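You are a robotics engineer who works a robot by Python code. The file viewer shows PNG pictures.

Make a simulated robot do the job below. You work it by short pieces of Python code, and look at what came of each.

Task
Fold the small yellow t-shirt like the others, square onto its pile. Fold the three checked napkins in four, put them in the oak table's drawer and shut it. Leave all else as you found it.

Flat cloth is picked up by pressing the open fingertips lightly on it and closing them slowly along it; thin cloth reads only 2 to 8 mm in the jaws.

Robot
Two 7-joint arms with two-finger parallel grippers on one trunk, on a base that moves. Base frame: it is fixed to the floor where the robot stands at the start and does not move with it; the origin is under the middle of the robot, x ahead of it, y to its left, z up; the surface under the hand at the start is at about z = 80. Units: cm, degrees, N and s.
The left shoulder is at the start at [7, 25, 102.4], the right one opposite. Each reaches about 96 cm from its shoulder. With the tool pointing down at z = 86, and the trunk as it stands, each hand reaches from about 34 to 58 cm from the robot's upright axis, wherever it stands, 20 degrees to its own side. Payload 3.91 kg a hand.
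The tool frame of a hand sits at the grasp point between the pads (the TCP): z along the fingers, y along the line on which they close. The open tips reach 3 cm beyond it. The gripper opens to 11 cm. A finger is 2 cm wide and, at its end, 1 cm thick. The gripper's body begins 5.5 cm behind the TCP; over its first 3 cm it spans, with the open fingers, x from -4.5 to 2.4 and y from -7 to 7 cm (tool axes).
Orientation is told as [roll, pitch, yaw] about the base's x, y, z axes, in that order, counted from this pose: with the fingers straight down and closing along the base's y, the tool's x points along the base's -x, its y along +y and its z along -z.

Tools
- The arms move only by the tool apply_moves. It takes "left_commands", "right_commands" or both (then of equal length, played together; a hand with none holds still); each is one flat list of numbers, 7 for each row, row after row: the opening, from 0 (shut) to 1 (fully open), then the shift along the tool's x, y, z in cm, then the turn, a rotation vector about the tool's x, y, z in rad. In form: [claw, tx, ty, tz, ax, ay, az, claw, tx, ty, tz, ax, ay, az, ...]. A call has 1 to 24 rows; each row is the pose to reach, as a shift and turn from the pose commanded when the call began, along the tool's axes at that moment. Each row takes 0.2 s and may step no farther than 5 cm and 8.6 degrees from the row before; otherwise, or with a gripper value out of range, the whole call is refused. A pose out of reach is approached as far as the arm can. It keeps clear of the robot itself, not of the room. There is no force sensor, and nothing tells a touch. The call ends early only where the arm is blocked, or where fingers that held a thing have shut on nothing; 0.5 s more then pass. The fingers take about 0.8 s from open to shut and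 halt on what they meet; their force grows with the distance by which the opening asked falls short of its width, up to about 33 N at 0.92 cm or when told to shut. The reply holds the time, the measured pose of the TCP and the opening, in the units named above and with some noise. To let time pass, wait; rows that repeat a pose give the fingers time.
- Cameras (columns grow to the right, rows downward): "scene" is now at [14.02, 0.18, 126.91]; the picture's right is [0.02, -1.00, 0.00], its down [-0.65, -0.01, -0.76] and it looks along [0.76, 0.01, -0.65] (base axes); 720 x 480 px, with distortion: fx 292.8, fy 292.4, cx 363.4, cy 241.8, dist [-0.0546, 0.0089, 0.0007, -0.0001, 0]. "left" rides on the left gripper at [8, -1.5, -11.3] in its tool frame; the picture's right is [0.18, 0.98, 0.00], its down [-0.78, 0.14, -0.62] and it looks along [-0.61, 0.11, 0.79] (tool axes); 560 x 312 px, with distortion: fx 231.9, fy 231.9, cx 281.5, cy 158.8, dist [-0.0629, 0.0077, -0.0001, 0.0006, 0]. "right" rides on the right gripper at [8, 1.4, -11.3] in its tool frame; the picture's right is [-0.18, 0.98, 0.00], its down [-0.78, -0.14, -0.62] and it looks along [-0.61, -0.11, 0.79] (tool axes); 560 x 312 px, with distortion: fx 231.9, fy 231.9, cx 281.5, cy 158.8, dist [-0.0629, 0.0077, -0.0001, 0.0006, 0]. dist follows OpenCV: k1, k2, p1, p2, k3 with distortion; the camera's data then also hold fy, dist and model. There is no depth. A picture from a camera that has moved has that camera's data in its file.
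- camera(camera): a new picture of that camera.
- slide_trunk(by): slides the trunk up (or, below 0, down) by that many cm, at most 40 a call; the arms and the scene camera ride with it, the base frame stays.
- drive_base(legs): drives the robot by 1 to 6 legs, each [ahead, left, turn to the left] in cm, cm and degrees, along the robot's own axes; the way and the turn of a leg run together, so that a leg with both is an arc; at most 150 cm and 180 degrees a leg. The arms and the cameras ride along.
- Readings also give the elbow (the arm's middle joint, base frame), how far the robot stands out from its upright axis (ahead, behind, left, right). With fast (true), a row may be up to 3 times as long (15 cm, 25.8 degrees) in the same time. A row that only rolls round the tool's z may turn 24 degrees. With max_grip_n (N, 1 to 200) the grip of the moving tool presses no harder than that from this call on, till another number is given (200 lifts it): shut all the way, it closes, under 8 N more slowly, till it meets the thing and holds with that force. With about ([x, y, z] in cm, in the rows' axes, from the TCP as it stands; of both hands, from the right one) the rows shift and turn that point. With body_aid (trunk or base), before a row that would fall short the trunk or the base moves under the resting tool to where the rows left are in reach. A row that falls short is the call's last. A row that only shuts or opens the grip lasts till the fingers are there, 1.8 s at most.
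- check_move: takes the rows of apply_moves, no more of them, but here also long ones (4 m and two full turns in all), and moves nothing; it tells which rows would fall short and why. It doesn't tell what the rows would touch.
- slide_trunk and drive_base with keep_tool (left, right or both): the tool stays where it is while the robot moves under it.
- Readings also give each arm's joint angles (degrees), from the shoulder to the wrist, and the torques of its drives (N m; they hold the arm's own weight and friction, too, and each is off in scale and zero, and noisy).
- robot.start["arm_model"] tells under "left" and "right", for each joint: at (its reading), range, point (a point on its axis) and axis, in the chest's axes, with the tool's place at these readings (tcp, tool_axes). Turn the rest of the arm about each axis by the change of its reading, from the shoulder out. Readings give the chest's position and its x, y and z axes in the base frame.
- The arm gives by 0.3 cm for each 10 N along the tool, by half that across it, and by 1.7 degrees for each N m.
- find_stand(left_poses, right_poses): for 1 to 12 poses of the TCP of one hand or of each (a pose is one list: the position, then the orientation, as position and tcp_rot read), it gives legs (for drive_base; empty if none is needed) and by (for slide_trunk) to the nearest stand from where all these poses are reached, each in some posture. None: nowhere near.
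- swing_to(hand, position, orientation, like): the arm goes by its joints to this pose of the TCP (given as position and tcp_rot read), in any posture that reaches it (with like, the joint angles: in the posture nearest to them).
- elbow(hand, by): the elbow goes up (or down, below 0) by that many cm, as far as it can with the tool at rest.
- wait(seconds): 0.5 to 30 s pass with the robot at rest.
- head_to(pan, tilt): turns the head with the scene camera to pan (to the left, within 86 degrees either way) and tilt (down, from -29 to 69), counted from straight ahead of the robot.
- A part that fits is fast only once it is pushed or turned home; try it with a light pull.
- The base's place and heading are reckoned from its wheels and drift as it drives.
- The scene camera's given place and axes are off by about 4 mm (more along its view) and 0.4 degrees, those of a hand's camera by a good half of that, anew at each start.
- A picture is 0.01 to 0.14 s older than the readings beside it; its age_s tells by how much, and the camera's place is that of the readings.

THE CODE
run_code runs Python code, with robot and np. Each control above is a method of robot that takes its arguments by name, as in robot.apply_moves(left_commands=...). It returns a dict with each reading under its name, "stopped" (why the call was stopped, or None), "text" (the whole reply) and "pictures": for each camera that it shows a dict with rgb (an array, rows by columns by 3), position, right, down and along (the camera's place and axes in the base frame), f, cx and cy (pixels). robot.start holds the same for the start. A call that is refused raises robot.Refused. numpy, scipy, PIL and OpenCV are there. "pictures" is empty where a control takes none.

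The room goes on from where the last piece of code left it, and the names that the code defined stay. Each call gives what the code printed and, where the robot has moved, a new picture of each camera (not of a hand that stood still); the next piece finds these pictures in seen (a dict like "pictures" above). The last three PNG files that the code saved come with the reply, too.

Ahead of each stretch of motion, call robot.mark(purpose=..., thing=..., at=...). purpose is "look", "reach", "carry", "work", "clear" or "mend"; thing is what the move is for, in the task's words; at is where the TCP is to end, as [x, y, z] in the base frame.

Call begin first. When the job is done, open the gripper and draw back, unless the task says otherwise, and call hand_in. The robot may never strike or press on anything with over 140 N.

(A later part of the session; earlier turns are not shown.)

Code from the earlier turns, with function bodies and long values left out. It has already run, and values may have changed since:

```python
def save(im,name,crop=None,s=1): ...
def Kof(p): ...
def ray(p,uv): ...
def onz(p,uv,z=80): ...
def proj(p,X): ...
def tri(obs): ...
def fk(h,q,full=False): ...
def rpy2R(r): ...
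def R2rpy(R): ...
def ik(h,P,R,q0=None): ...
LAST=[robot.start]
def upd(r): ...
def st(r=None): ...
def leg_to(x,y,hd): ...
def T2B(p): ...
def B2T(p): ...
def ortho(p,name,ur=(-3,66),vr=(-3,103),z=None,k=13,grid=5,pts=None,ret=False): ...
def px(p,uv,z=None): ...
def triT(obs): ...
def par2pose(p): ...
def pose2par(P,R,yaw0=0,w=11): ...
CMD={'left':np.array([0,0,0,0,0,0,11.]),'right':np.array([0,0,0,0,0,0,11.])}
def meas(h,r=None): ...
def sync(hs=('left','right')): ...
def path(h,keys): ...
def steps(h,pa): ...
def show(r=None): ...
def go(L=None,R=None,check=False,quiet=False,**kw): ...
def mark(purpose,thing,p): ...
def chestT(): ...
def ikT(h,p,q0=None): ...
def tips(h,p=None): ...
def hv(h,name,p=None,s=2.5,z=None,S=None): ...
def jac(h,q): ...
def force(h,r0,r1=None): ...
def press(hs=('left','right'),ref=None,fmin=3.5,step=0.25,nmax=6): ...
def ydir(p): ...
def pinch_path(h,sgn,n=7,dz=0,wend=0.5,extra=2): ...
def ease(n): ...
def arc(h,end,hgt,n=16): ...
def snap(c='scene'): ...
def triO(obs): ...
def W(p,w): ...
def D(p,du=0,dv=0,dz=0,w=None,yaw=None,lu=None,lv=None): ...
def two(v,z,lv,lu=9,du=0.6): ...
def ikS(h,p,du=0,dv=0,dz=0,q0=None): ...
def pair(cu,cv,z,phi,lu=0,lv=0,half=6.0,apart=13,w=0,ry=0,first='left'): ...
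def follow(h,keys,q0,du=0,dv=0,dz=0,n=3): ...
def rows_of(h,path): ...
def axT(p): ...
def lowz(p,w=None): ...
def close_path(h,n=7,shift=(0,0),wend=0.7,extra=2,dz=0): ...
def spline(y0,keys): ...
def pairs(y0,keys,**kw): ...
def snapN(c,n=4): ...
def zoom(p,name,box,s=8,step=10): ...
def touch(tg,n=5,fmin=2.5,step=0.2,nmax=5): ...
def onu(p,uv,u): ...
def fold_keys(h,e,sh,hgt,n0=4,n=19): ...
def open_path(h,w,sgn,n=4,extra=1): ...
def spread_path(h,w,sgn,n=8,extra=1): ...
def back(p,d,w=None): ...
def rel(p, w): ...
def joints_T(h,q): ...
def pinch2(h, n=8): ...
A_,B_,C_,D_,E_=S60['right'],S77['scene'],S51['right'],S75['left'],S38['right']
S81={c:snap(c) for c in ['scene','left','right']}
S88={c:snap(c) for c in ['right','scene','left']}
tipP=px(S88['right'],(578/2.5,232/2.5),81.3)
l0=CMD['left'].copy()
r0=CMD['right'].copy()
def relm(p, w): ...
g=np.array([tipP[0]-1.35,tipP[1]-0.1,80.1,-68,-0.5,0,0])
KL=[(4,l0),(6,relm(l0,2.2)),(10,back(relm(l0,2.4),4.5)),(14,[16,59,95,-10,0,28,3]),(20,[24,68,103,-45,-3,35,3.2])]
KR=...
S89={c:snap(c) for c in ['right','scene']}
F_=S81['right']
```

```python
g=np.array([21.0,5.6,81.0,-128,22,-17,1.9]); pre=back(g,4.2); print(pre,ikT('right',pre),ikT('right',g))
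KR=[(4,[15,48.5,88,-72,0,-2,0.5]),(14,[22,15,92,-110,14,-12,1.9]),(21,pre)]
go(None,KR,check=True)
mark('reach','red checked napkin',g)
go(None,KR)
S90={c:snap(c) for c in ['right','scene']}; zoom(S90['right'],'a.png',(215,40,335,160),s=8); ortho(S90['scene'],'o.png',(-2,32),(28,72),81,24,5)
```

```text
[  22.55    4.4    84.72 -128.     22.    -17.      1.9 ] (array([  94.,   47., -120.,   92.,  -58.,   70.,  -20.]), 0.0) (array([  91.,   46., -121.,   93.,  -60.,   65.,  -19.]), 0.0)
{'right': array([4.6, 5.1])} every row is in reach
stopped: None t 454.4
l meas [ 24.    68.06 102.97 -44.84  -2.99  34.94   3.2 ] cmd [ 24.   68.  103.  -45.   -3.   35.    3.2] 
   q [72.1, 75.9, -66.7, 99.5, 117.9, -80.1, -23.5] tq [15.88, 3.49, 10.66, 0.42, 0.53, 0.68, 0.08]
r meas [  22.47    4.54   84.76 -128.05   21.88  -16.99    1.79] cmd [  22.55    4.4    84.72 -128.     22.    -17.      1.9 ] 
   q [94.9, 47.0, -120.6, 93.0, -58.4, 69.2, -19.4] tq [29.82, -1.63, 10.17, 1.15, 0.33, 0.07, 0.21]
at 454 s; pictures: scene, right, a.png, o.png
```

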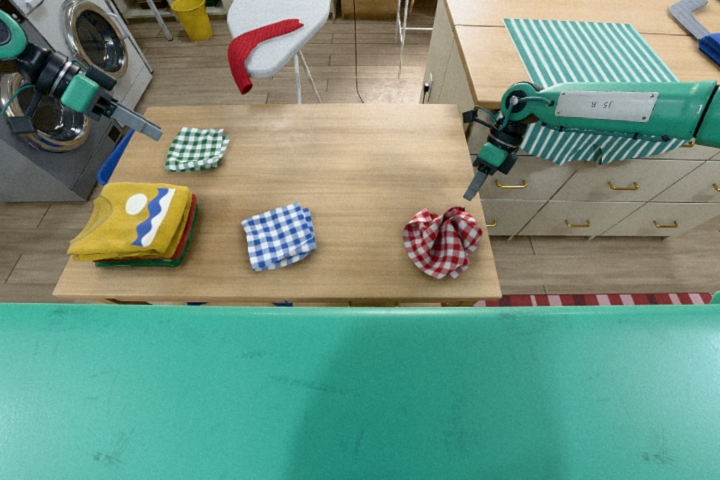

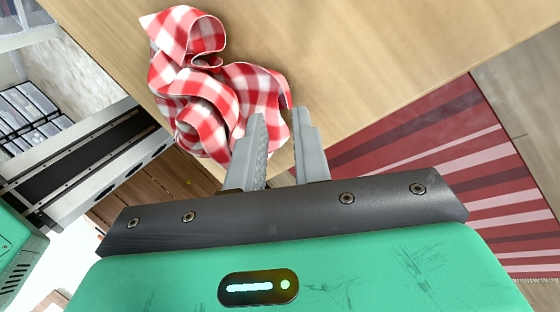

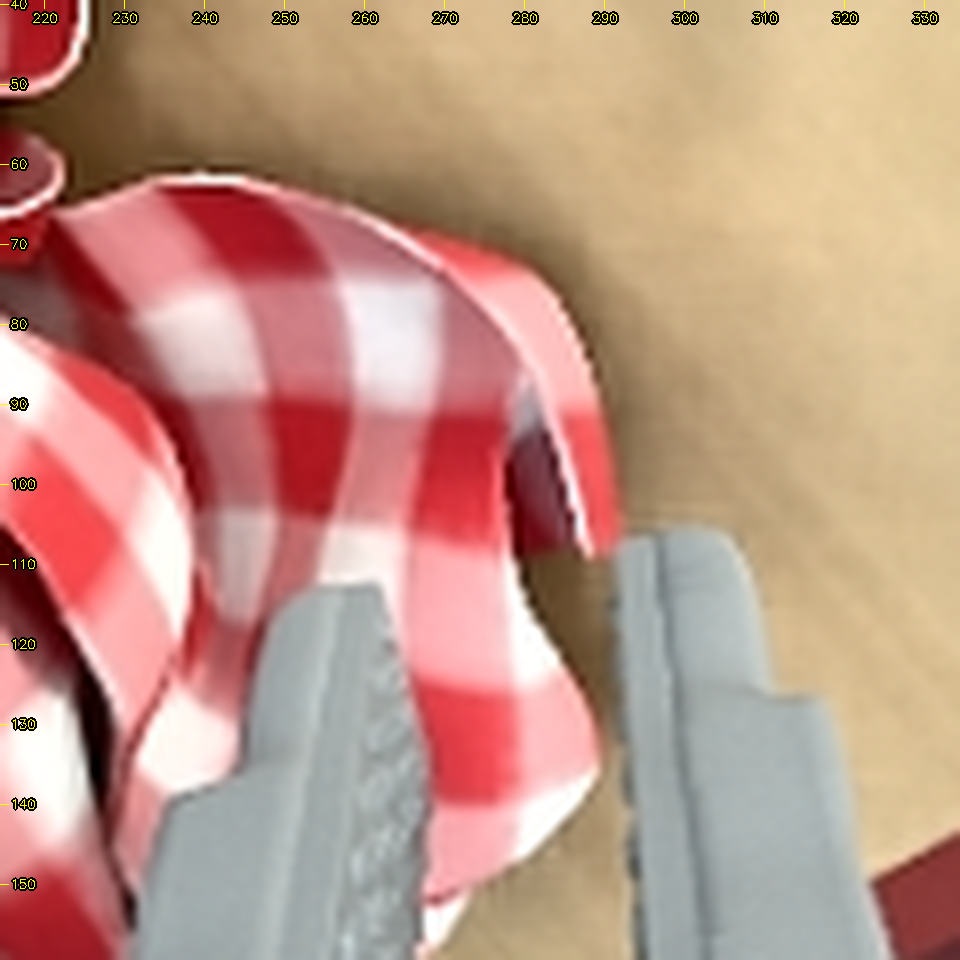

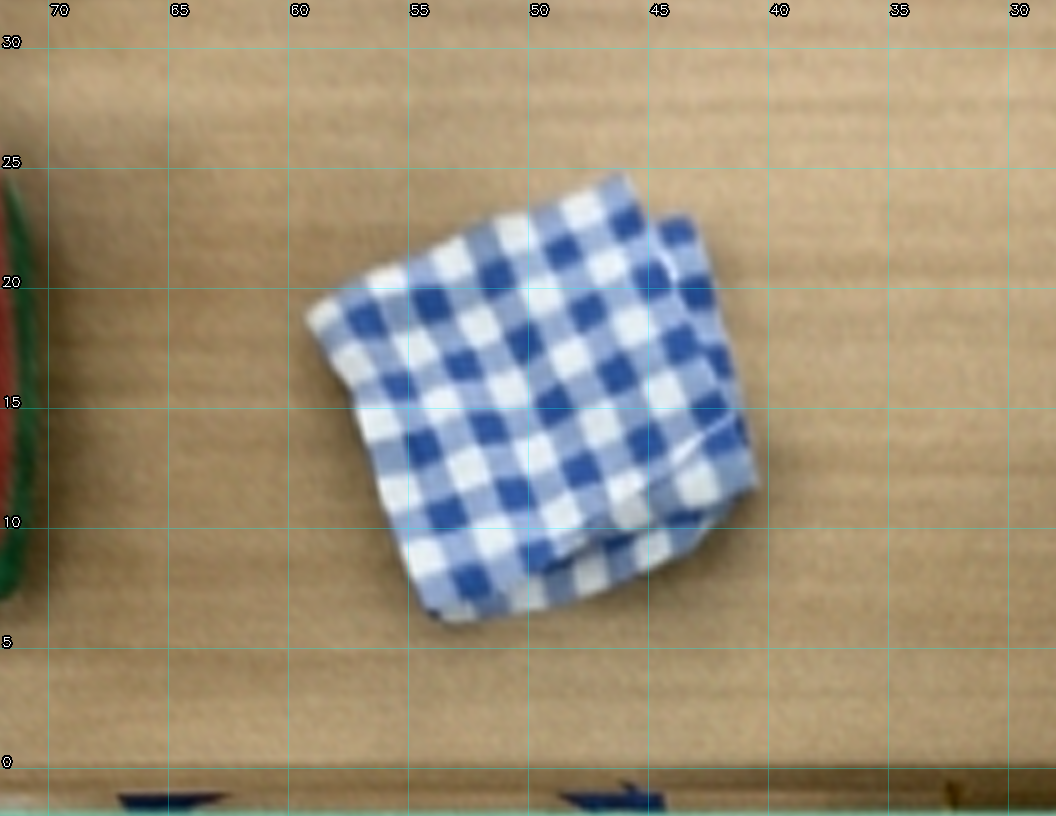

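```python
G_=S90['right']
r3,e=triT([(F_,(284.6,111.5)),(G_,(288.5,109.5))]); print(r3,e)
print('rim l/d',triT([(F_,(286.5,96)),(G_,(283.5,91))]),'dome',triT([(F_,(273,107)),(G_,(277.7,108))]),triT([(F_,(279,92)),(G_,(277.7,91))]))
A=axT(g); print(A)
g2=g.copy(); g2[6]=1.7; g2[:3]=r3+1.55*A[:,2]+0.3*A[:,0]+(0.85-0.5+0.17)*A[:,1]; print(g2,lowz(g2))
T_=tips('right',g2); print(np.round(proj(G_,T_),1))
```

```text
[21.46  4.79 81.9 ] [0.02 0.02]
rim l/d (array([21.86,  6.16, 81.28]), array([0.05, 0.05])) dome (array([20.34,  5.39, 81.55]), array([0.05, 0.05])) (array([21.11,  6.52, 80.85]), array([0.07, 0.07]))
[[ 0.62  0.7  -0.37]
 [ 0.79 -0.55  0.29]
 [-0.   -0.47 -0.88]]
[  21.43    5.19   80.29 -128.     22.    -17.      1.7 ] 79.424698698456
[[285.6 109.2]
 [281.6  87.7]
 [274.6 111.1]
 [270.   89.8]
 [304.7 106.1]
 [301.8  84.2]
 [316.  104.3]
 [313.8  82.2]]
at 454 s; pictures: none, as the robot has not moved
```

```python
g2=g.copy(); g2[6]=1.45; g2[:3]=r3+1.25*A[:,2]+0.3*A[:,0]+(0.72-0.4+0.15)*A[:,1]; print(g2,lowz(g2))
ref=LAST[0]
go(None,[(3,back(g2,1.9)),(6,g2)],quiet=True); print(meas('right'),force('right',ref))
S91={c:snap(c) for c in ['right']}; zoom(S91['right'],'a.png',(215,60,335,170),s=7)
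g3=g2.copy(); g3[6]=0; g3[:3]+=-0.45*A[:,1]+0.3*A[:,2]
go(None,[(4,g3),(5,g3)])
S92={c:snap(c) for c in ['right']}; zoom(S92['right'],'b.png',(215,60,335,170),s=7)
```

```text
[  21.51    5.13   80.58 -128.     22.    -17.      1.45] 79.77169023796549
[  21.52    5.32   80.61 -128.07   21.94  -16.92    1.5 ] [ 0.3   2.02 -2.03]
stopped: None t 462.2
l meas [ 24.    68.07 102.96 -44.84  -2.99  34.94   3.2 ] cmd [ 24.   68.  103.  -45.   -3.   35.    3.2] 
   q [72.1, 75.9, -66.7, 99.5, 117.9, -80.1, -23.5] tq [15.3, 2.62, 10.87, 0.29, 0.63, 0.58, -0.01]
r meas [  21.07    5.62   80.53 -128.09   22.07  -16.91    0.19] cmd [  21.08    5.46   80.52 -128.     22.    -17.      0.  ] 
   q [90.6, 45.6, -121.2, 93.0, -60.6, 65.1, -18.7] tq [30.29, -0.06, 9.88, 1.42, 0.4, 0.07, 0.16]
at 462 s; pictures: scene, right, a.png, b.png
```

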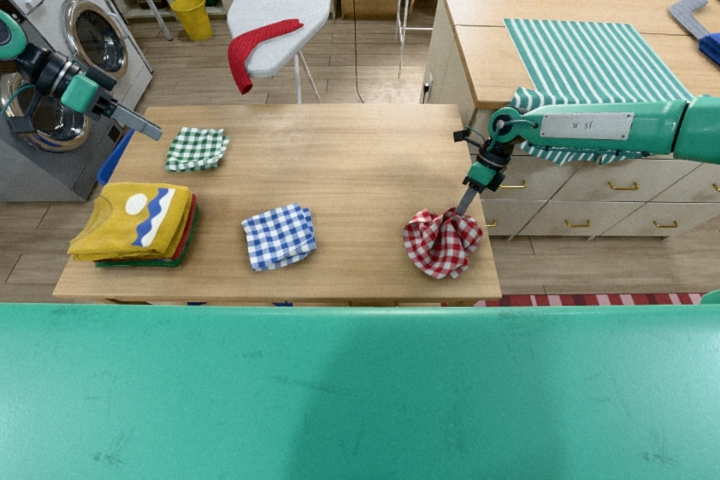

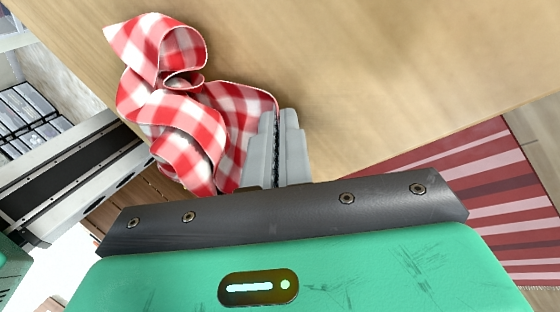

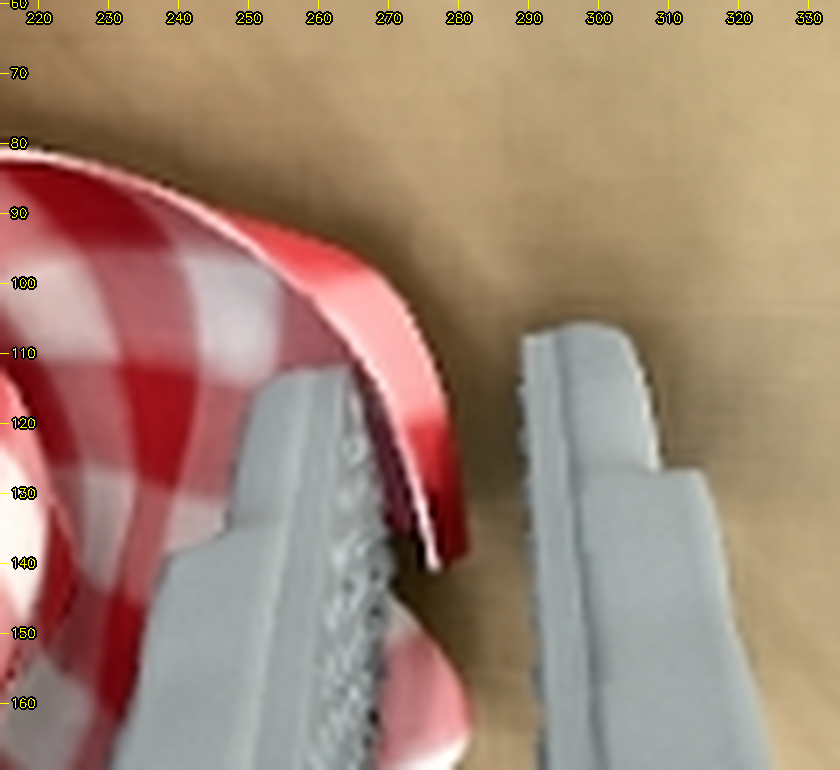

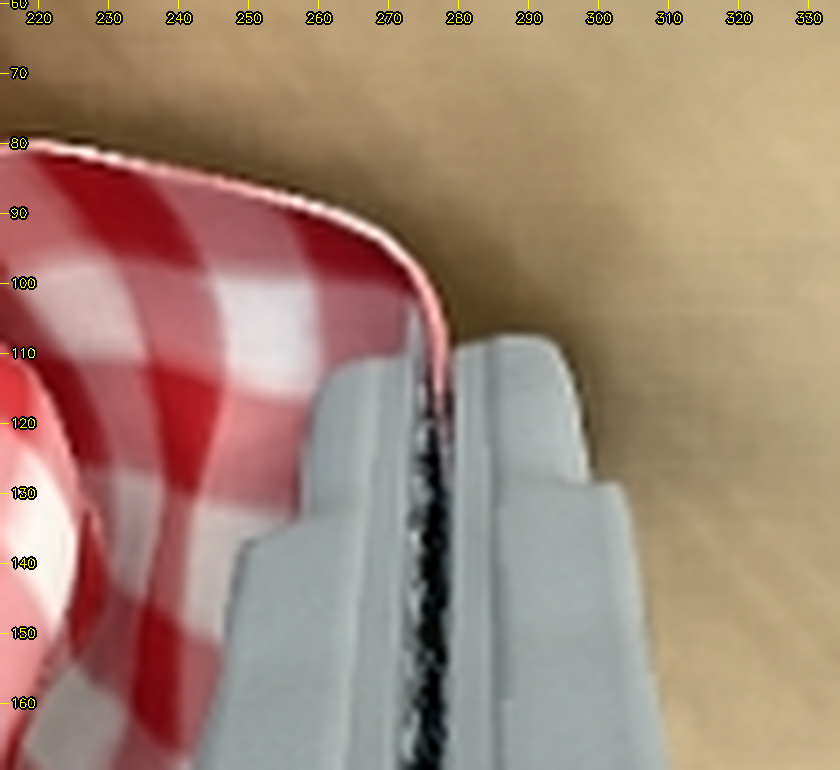

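```python
eR=np.array([32,26,123,-115,-18,-12,0]); eL=np.array([31,50,101,-85,-5,55,3.4])
KR=[(8,[21,8.5,96,-126,10,-15,0]),(16,[25,15,114,-120,-8,-13,0]),(24,eR)]
KL=[(8,CMD['left']),(24,eL)]
go(KL,KR,check=True)
mark('carry','red checked napkin',eR)
go(KL,KR)
S93={c:snap(c) for c in ['scene','left','right']}
zoom(S93['scene'],'a.png',(290,0,460,190),s=5); hv('left','l.png',S=S93); zoom(S93['right'],'r.png',(170,30,380,190),s=6)
```

```text
{'left': array([1.8, 4.2]), 'right': array([2.7, 2.8])} every row is in reach
stopped: None t 468.1
l meas [ 30.96  50.13 100.95 -84.81  -5.41  55.04   3.2 ] cmd [ 31.   50.  101.  -85.   -5.   55.    3.4] 
   q [62.6, 57.6, -61.8, 96.5, 121.6, -62.1, -60.0] tq [20.78, 3.62, 11.43, 2.29, 0.71, 0.83, 0.06]
r meas [  31.9    26.18  122.98 -115.18  -17.94  -11.81    0.19] cmd [  32.   26.  123. -115.  -18.  -12.    0.] 
   q [126.5, 25.2, -104.1, 92.7, -68.8, 72.8, 0.6] tq [30.74, 0.27, 10.07, -2.46, -0.4, -0.7, 0.35]
at 469 s; pictures: scene, right, left, a.png, l.png, r.png
```

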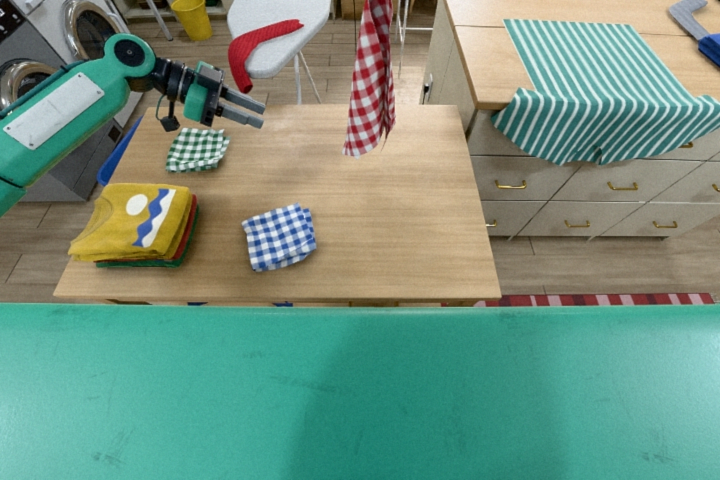

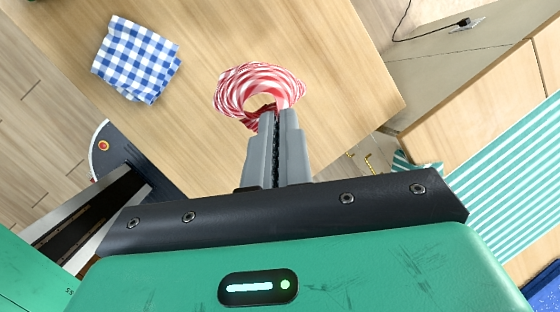

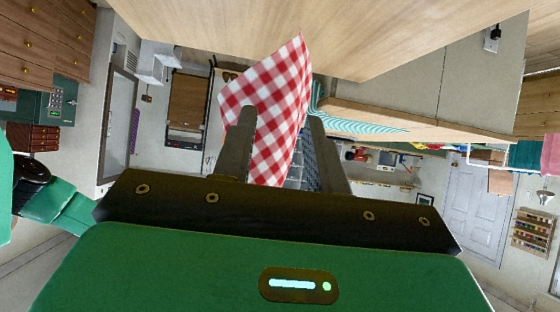

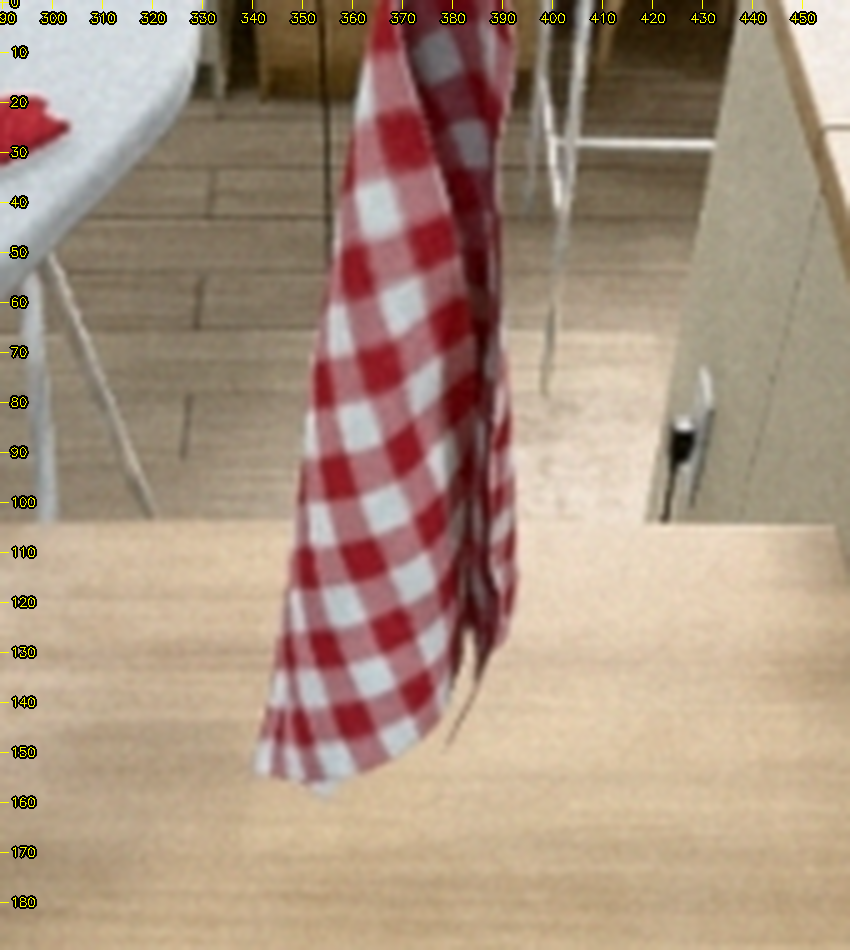

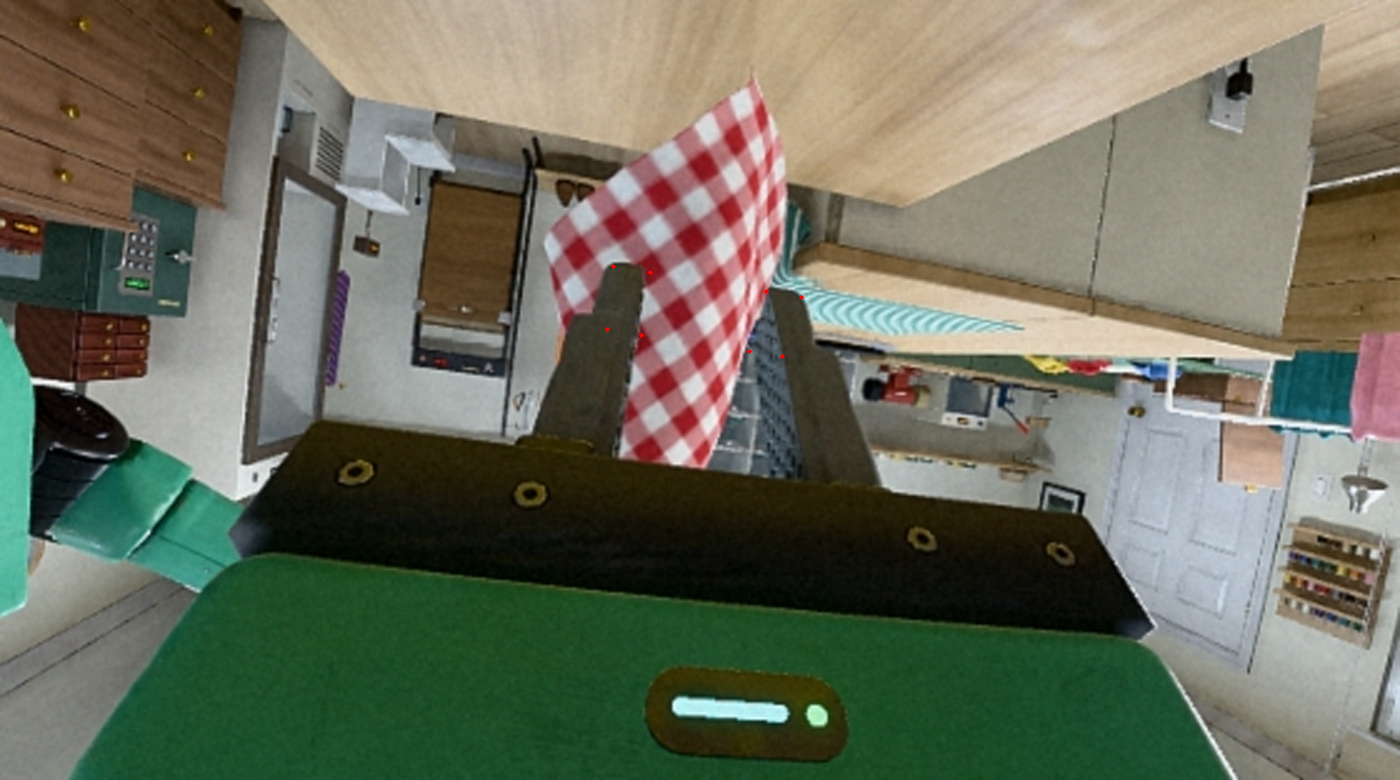

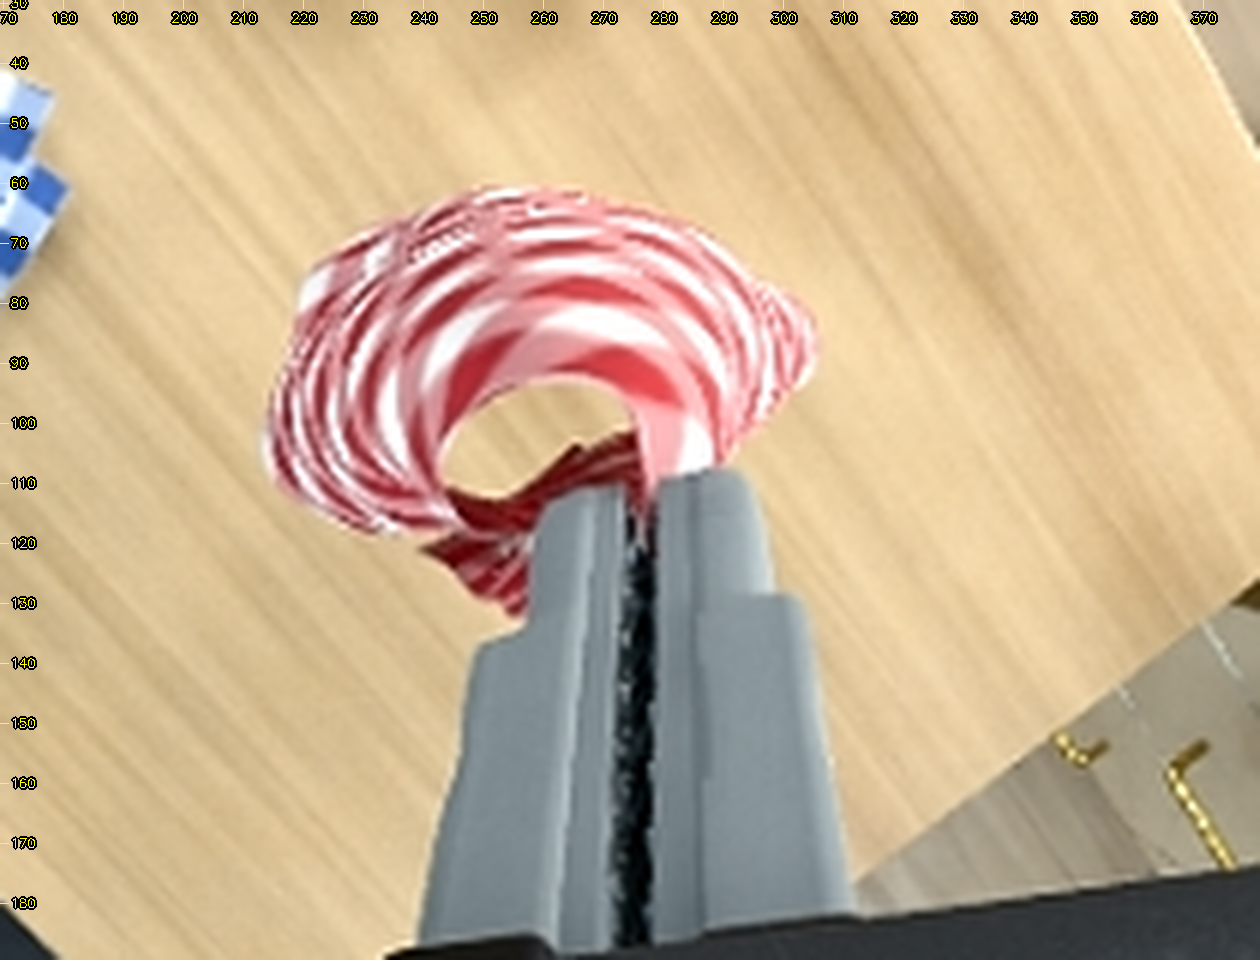

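```python
S94={c:snap(c) for c in ['scene','left','right']}
zoom(S94['scene'],'a.png',(330,85,410,170),s=11); zoom(S94['right'],'b.png',(205,55,315,145),s=10); zoom(S94['left'],'c.png',(205,20,330,190),s=6)
print('R4',triT([(S94['scene'],(378.5,150)),(S94['right'],(240,121))]))
print('R2',triT([(S94['scene'],(354,159)),(S94['left'],(301,28))]))
print('near bulge',triT([(S94['scene'],(341,153)),(S94['left'],(218,98))]))
```

```text
R4 (array([26.55, 26.1 , 96.99]), array([0.33, 0.33]))
R2 (array([35.43, 32.02, 84.6 ]), array([0.31, 0.31]))
near bulge (array([25.08, 34.1 , 97.31]), array([0.18, 0.18]))
at 470 s; pictures: a.png, b.png, c.png
```

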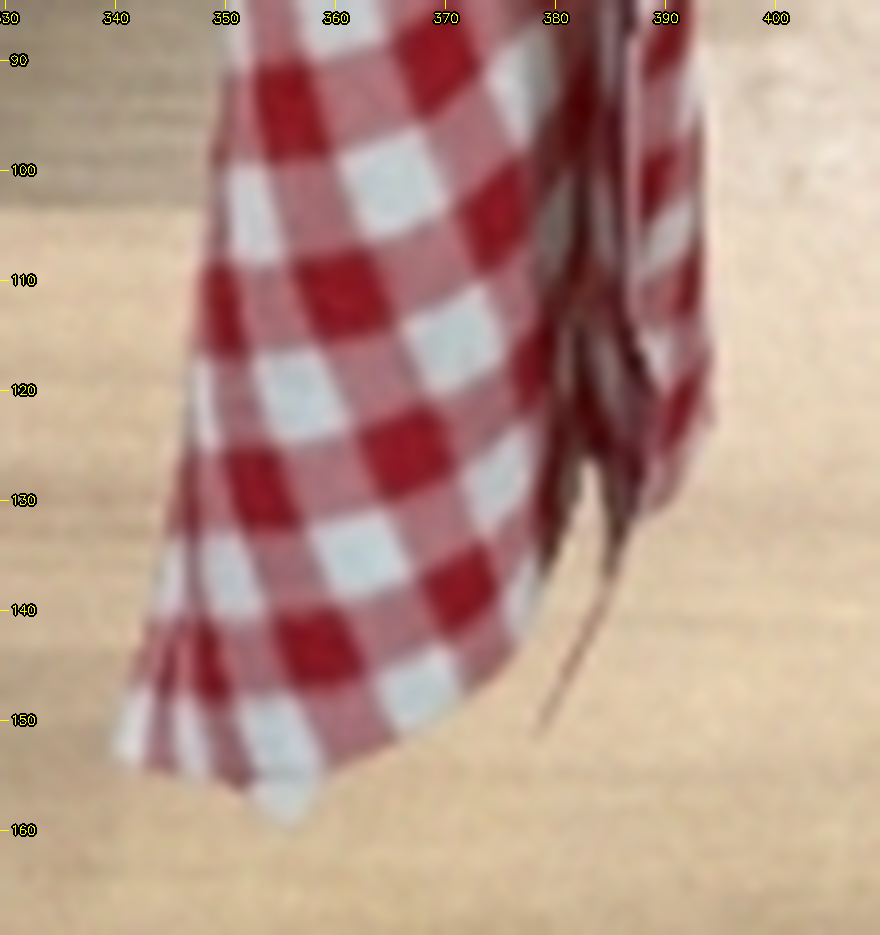

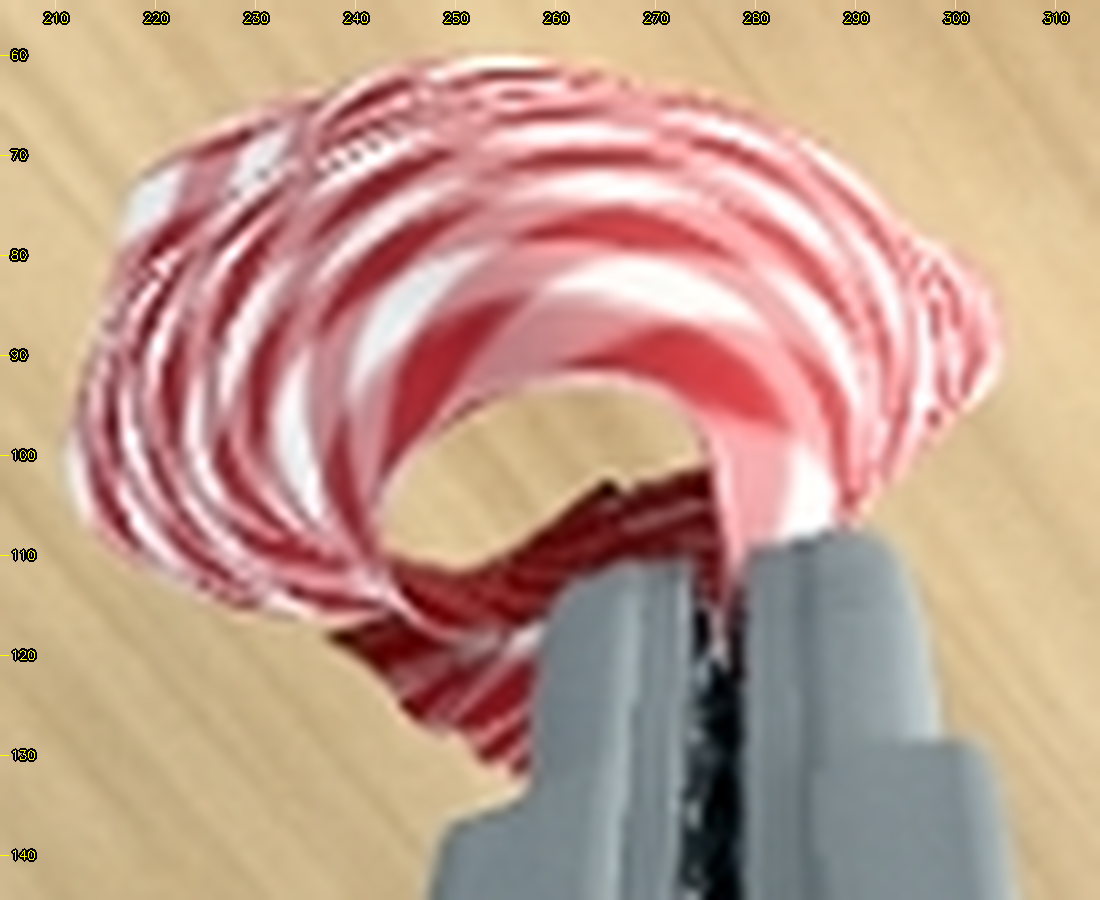

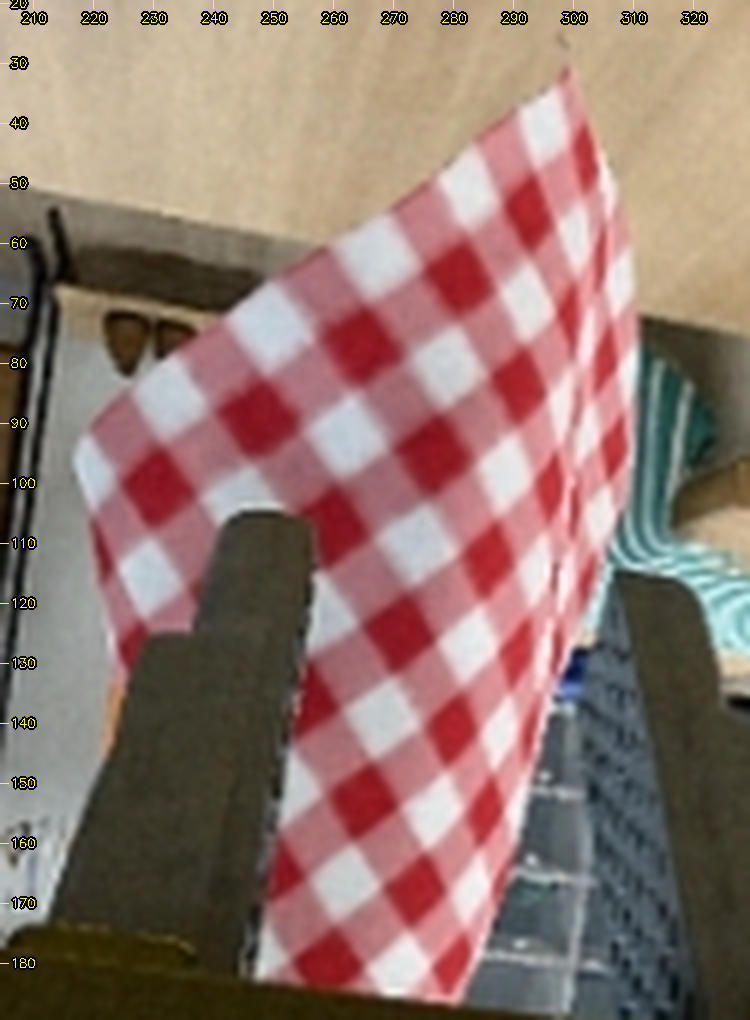

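```python
for hd in (170,155,140):
    a=np.radians(hd); g=np.array([28.4,25.8,97.3,hd-180,65*np.cos(a),65*np.sin(a),3.0]); pre=back(g,6)
    q,e=ikT('left',pre); print(hd,q,e,ikT('left',g,q0=q),joints_T('left',q)[3:6].tolist())
a=np.radians(166); g=np.array([28.4,25.7,97.3,-14,65*np.cos(a),65*np.sin(a),3.0]); pre=back(g,6.5)
KL=[(8,[20.5,39,102,-48,-36,42,3.0]),(16,pre)]
go(KL,None,check=True)
```

```text
170 [ 34.  10. -60. 128. -17. -95.  49.] 0.0 (array([ 35.,  10., -58., 119., -14., -86.,  51.]), 0.0) [[-0.3, 59.8, 87.1], [1.8, 49.8, 93.4], [3.3, 30.2, 109.2]]
155 [ 24.  12. -45. 131.  -2. -80.  29.] 0.0 (array([ 26.,  10., -45., 121.,  -2., -73.,  29.]), 0.0) [[-6.0, 61.4, 84.0], [-1.2, 53.1, 91.2], [5.6, 36.5, 108.9]]
140 [ 24.  19. -37. 130.  21. -70.  16.] 0.0 (array([ 26.,  14., -40., 120.,  19., -65.,  14.]), 0.0) [[-6.4, 66.4, 85.2], [-0.3, 58.5, 92.0], [9.1, 42.3, 108.8]]
{'left': array([2.9, 6.1])} every row is in reach
at 470 s; pictures: scene
```

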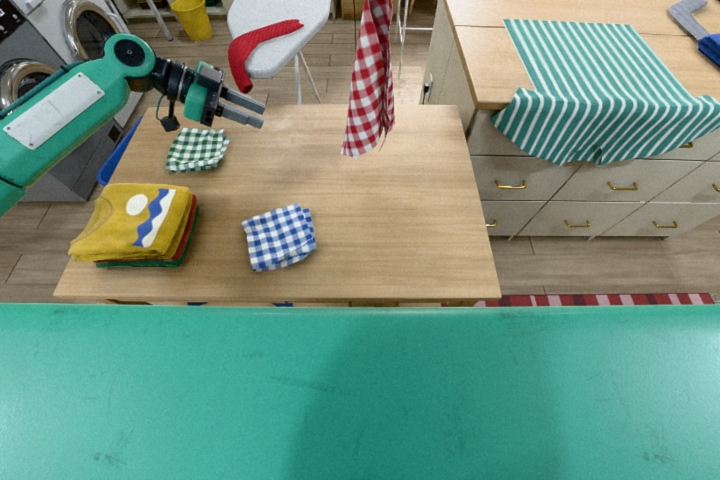

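```python
eR=np.array([35,30,126,-168,-20.5,7,0]); eL=np.array([25.5,41.5,104,-54,-36,50,3.0])
print(joints_T('left',ikT('left',eL)[0])[3:6].tolist())
go([(11,eL)],[(12,eR)],check=True)
mark('reach','red checked napkin',eL)
r=go([(11,eL)],[(12,eR)]); print(B2T(r['left_elbow']))
S95={c:snap(c) for c in ['scene','left','right']}
zoom(S95['scene'],'a.png',(270,30,410,170),s=7); zoom(S95['right'],'b.png',(190,40,350,160),s=7); hv('left','l.png',S=S95)
```

```text
[[-5.4, 86.5, 103.4], [2.1, 77.6, 106.6], [14.3, 57.1, 114.6]]
{'left': array([1.6, 4.3]), 'right': array([0.8, 6.6])} every row is in reach
stopped: None t 473.4
l meas [ 25.5   41.69 103.98 -54.18 -35.77  50.15   2.91] cmd [ 25.5  41.5 104.  -54.  -36.   50.    3. ] 
   q [65.6, 62.7, -71.0, 127.5, 66.7, -33.5, 14.7] tq [16.88, 3.13, 9.99, 1.08, -0.22, 1.28, -0.04]
r meas [  34.94   30.12  125.98 -167.93  -20.65    7.02    0.19] cmd [  35.    30.   126.  -168.   -20.5    7.     0. ] 
   q [134.1, 6.4, -114.7, 75.8, -64.9, 82.3, 48.3] tq [30.82, 4.54, 8.57, -4.06, -0.56, -0.13, 0.14]
[ -4.98  89.14 111.72]
at 474 s; pictures: scene, right, left, a.png, b.png, l.png
```

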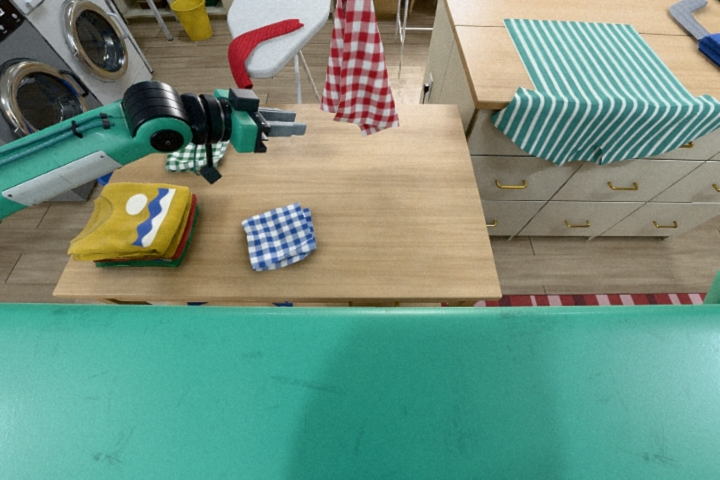

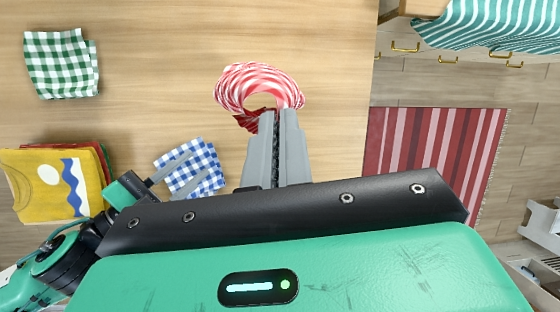

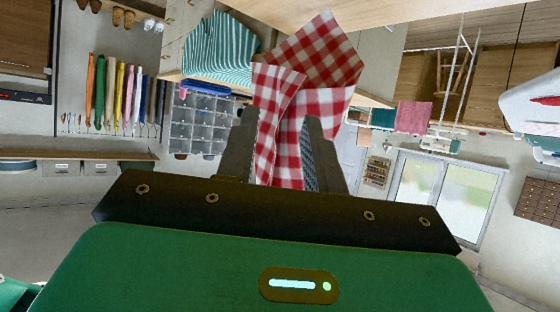

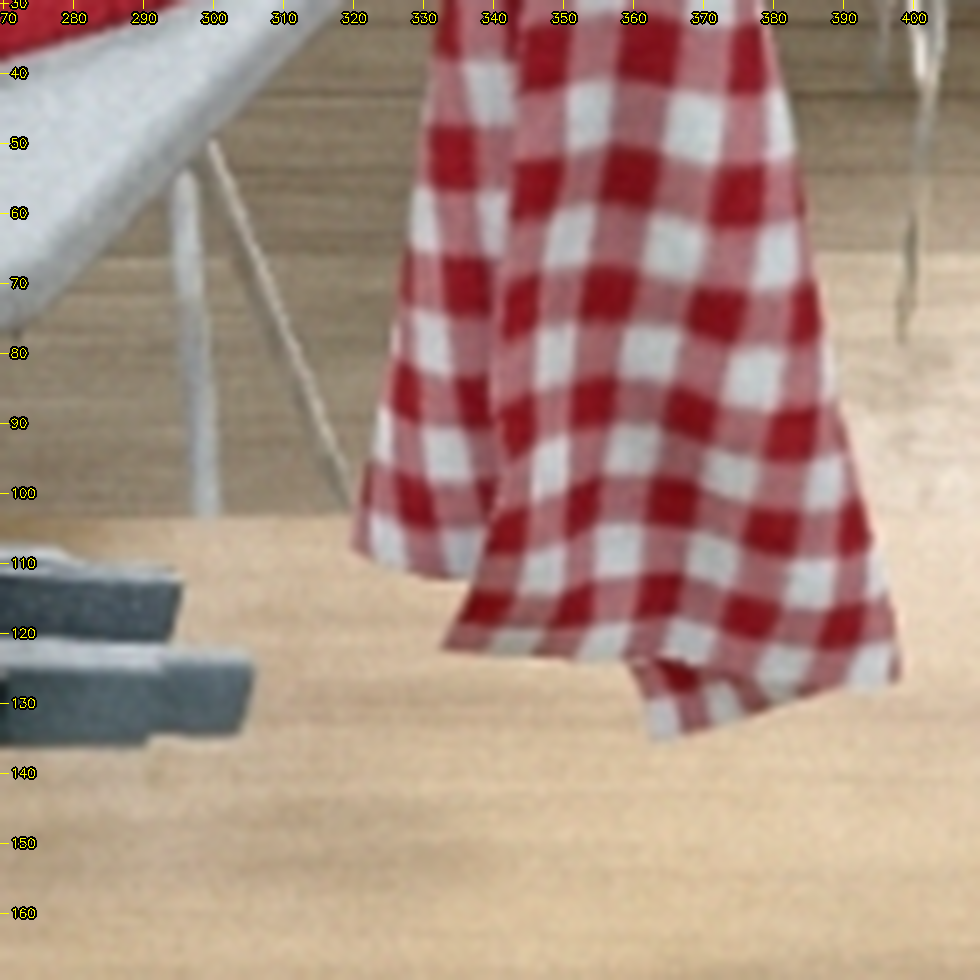

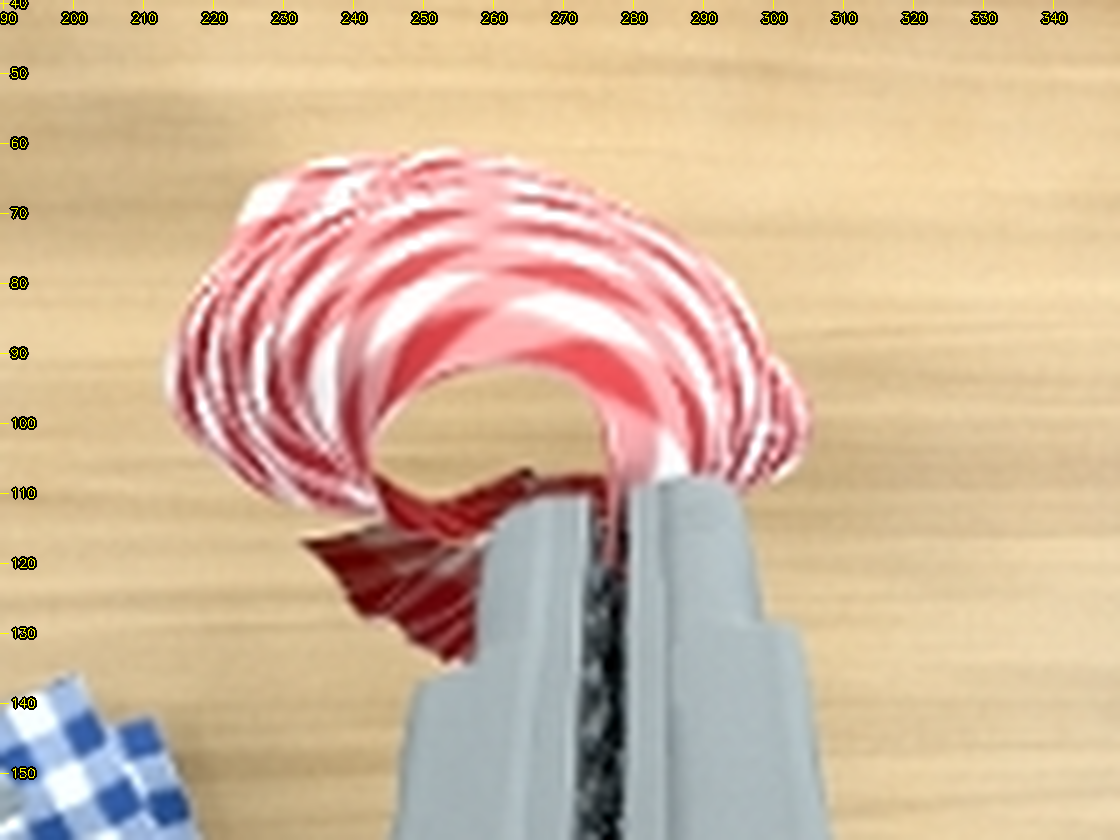

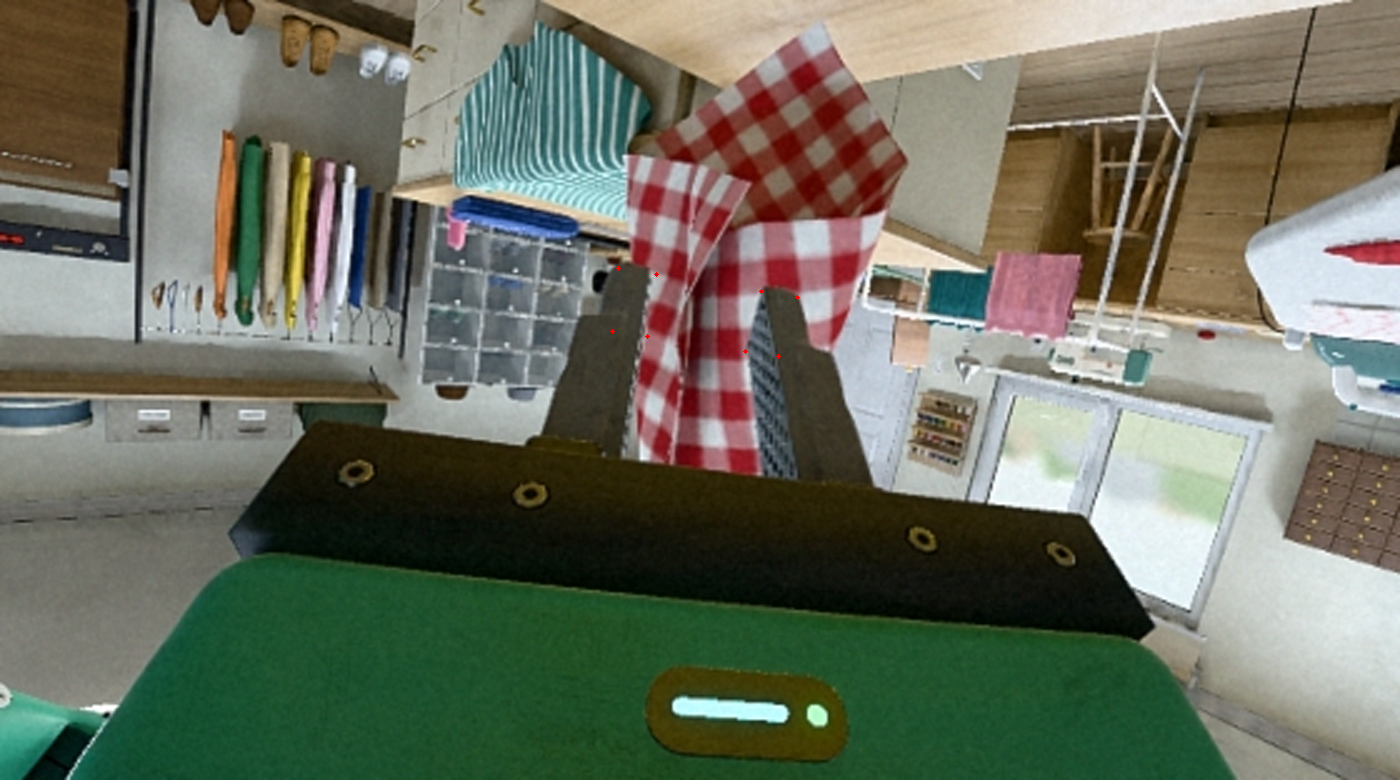

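```python
import inspect
S96={c:snap(c) for c in ('scene','left','right')}
print(CMD)
show()
from PIL import Image
Image.fromarray(S96['scene']['rgb']).resize((1440,960),Image.LANCZOS).save('s.png')
Image.fromarray(S96['left']['rgb']).resize((1400,780),Image.LANCZOS).save('l.png')
Image.fromarray(S96['right']['rgb']).resize((1400,780),Image.LANCZOS).save('r.png')
```

```text
{'left': array([ 25.5,  41.5, 104. , -54. , -36. ,  50. ,   3. ]), 'right': array([  35. ,   30. ,  126. , -168. ,  -20.5,    7. ,    0. ])}
stopped: None t 473.4
l meas [ 25.5   41.69 103.98 -54.18 -35.77  50.15   2.91] cmd [ 25.5  41.5 104.  -54.  -36.   50.    3. ] 
   q [65.6, 62.7, -71.0, 127.5, 66.7, -33.5, 14.7] tq [16.88, 3.13, 9.99, 1.08, -0.22, 1.28, -0.04]
r meas [  34.94   30.12  125.98 -167.93  -20.65    7.02    0.19] cmd [  35.    30.   126.  -168.   -20.5    7.     0. ] 
   q [134.1, 6.4, -114.7, 75.8, -64.9, 82.3, 48.3] tq [30.82, 4.54, 8.57, -4.06, -0.56, -0.13, 0.14]
at 475 s; pictures: s.png, l.png, r.png
```

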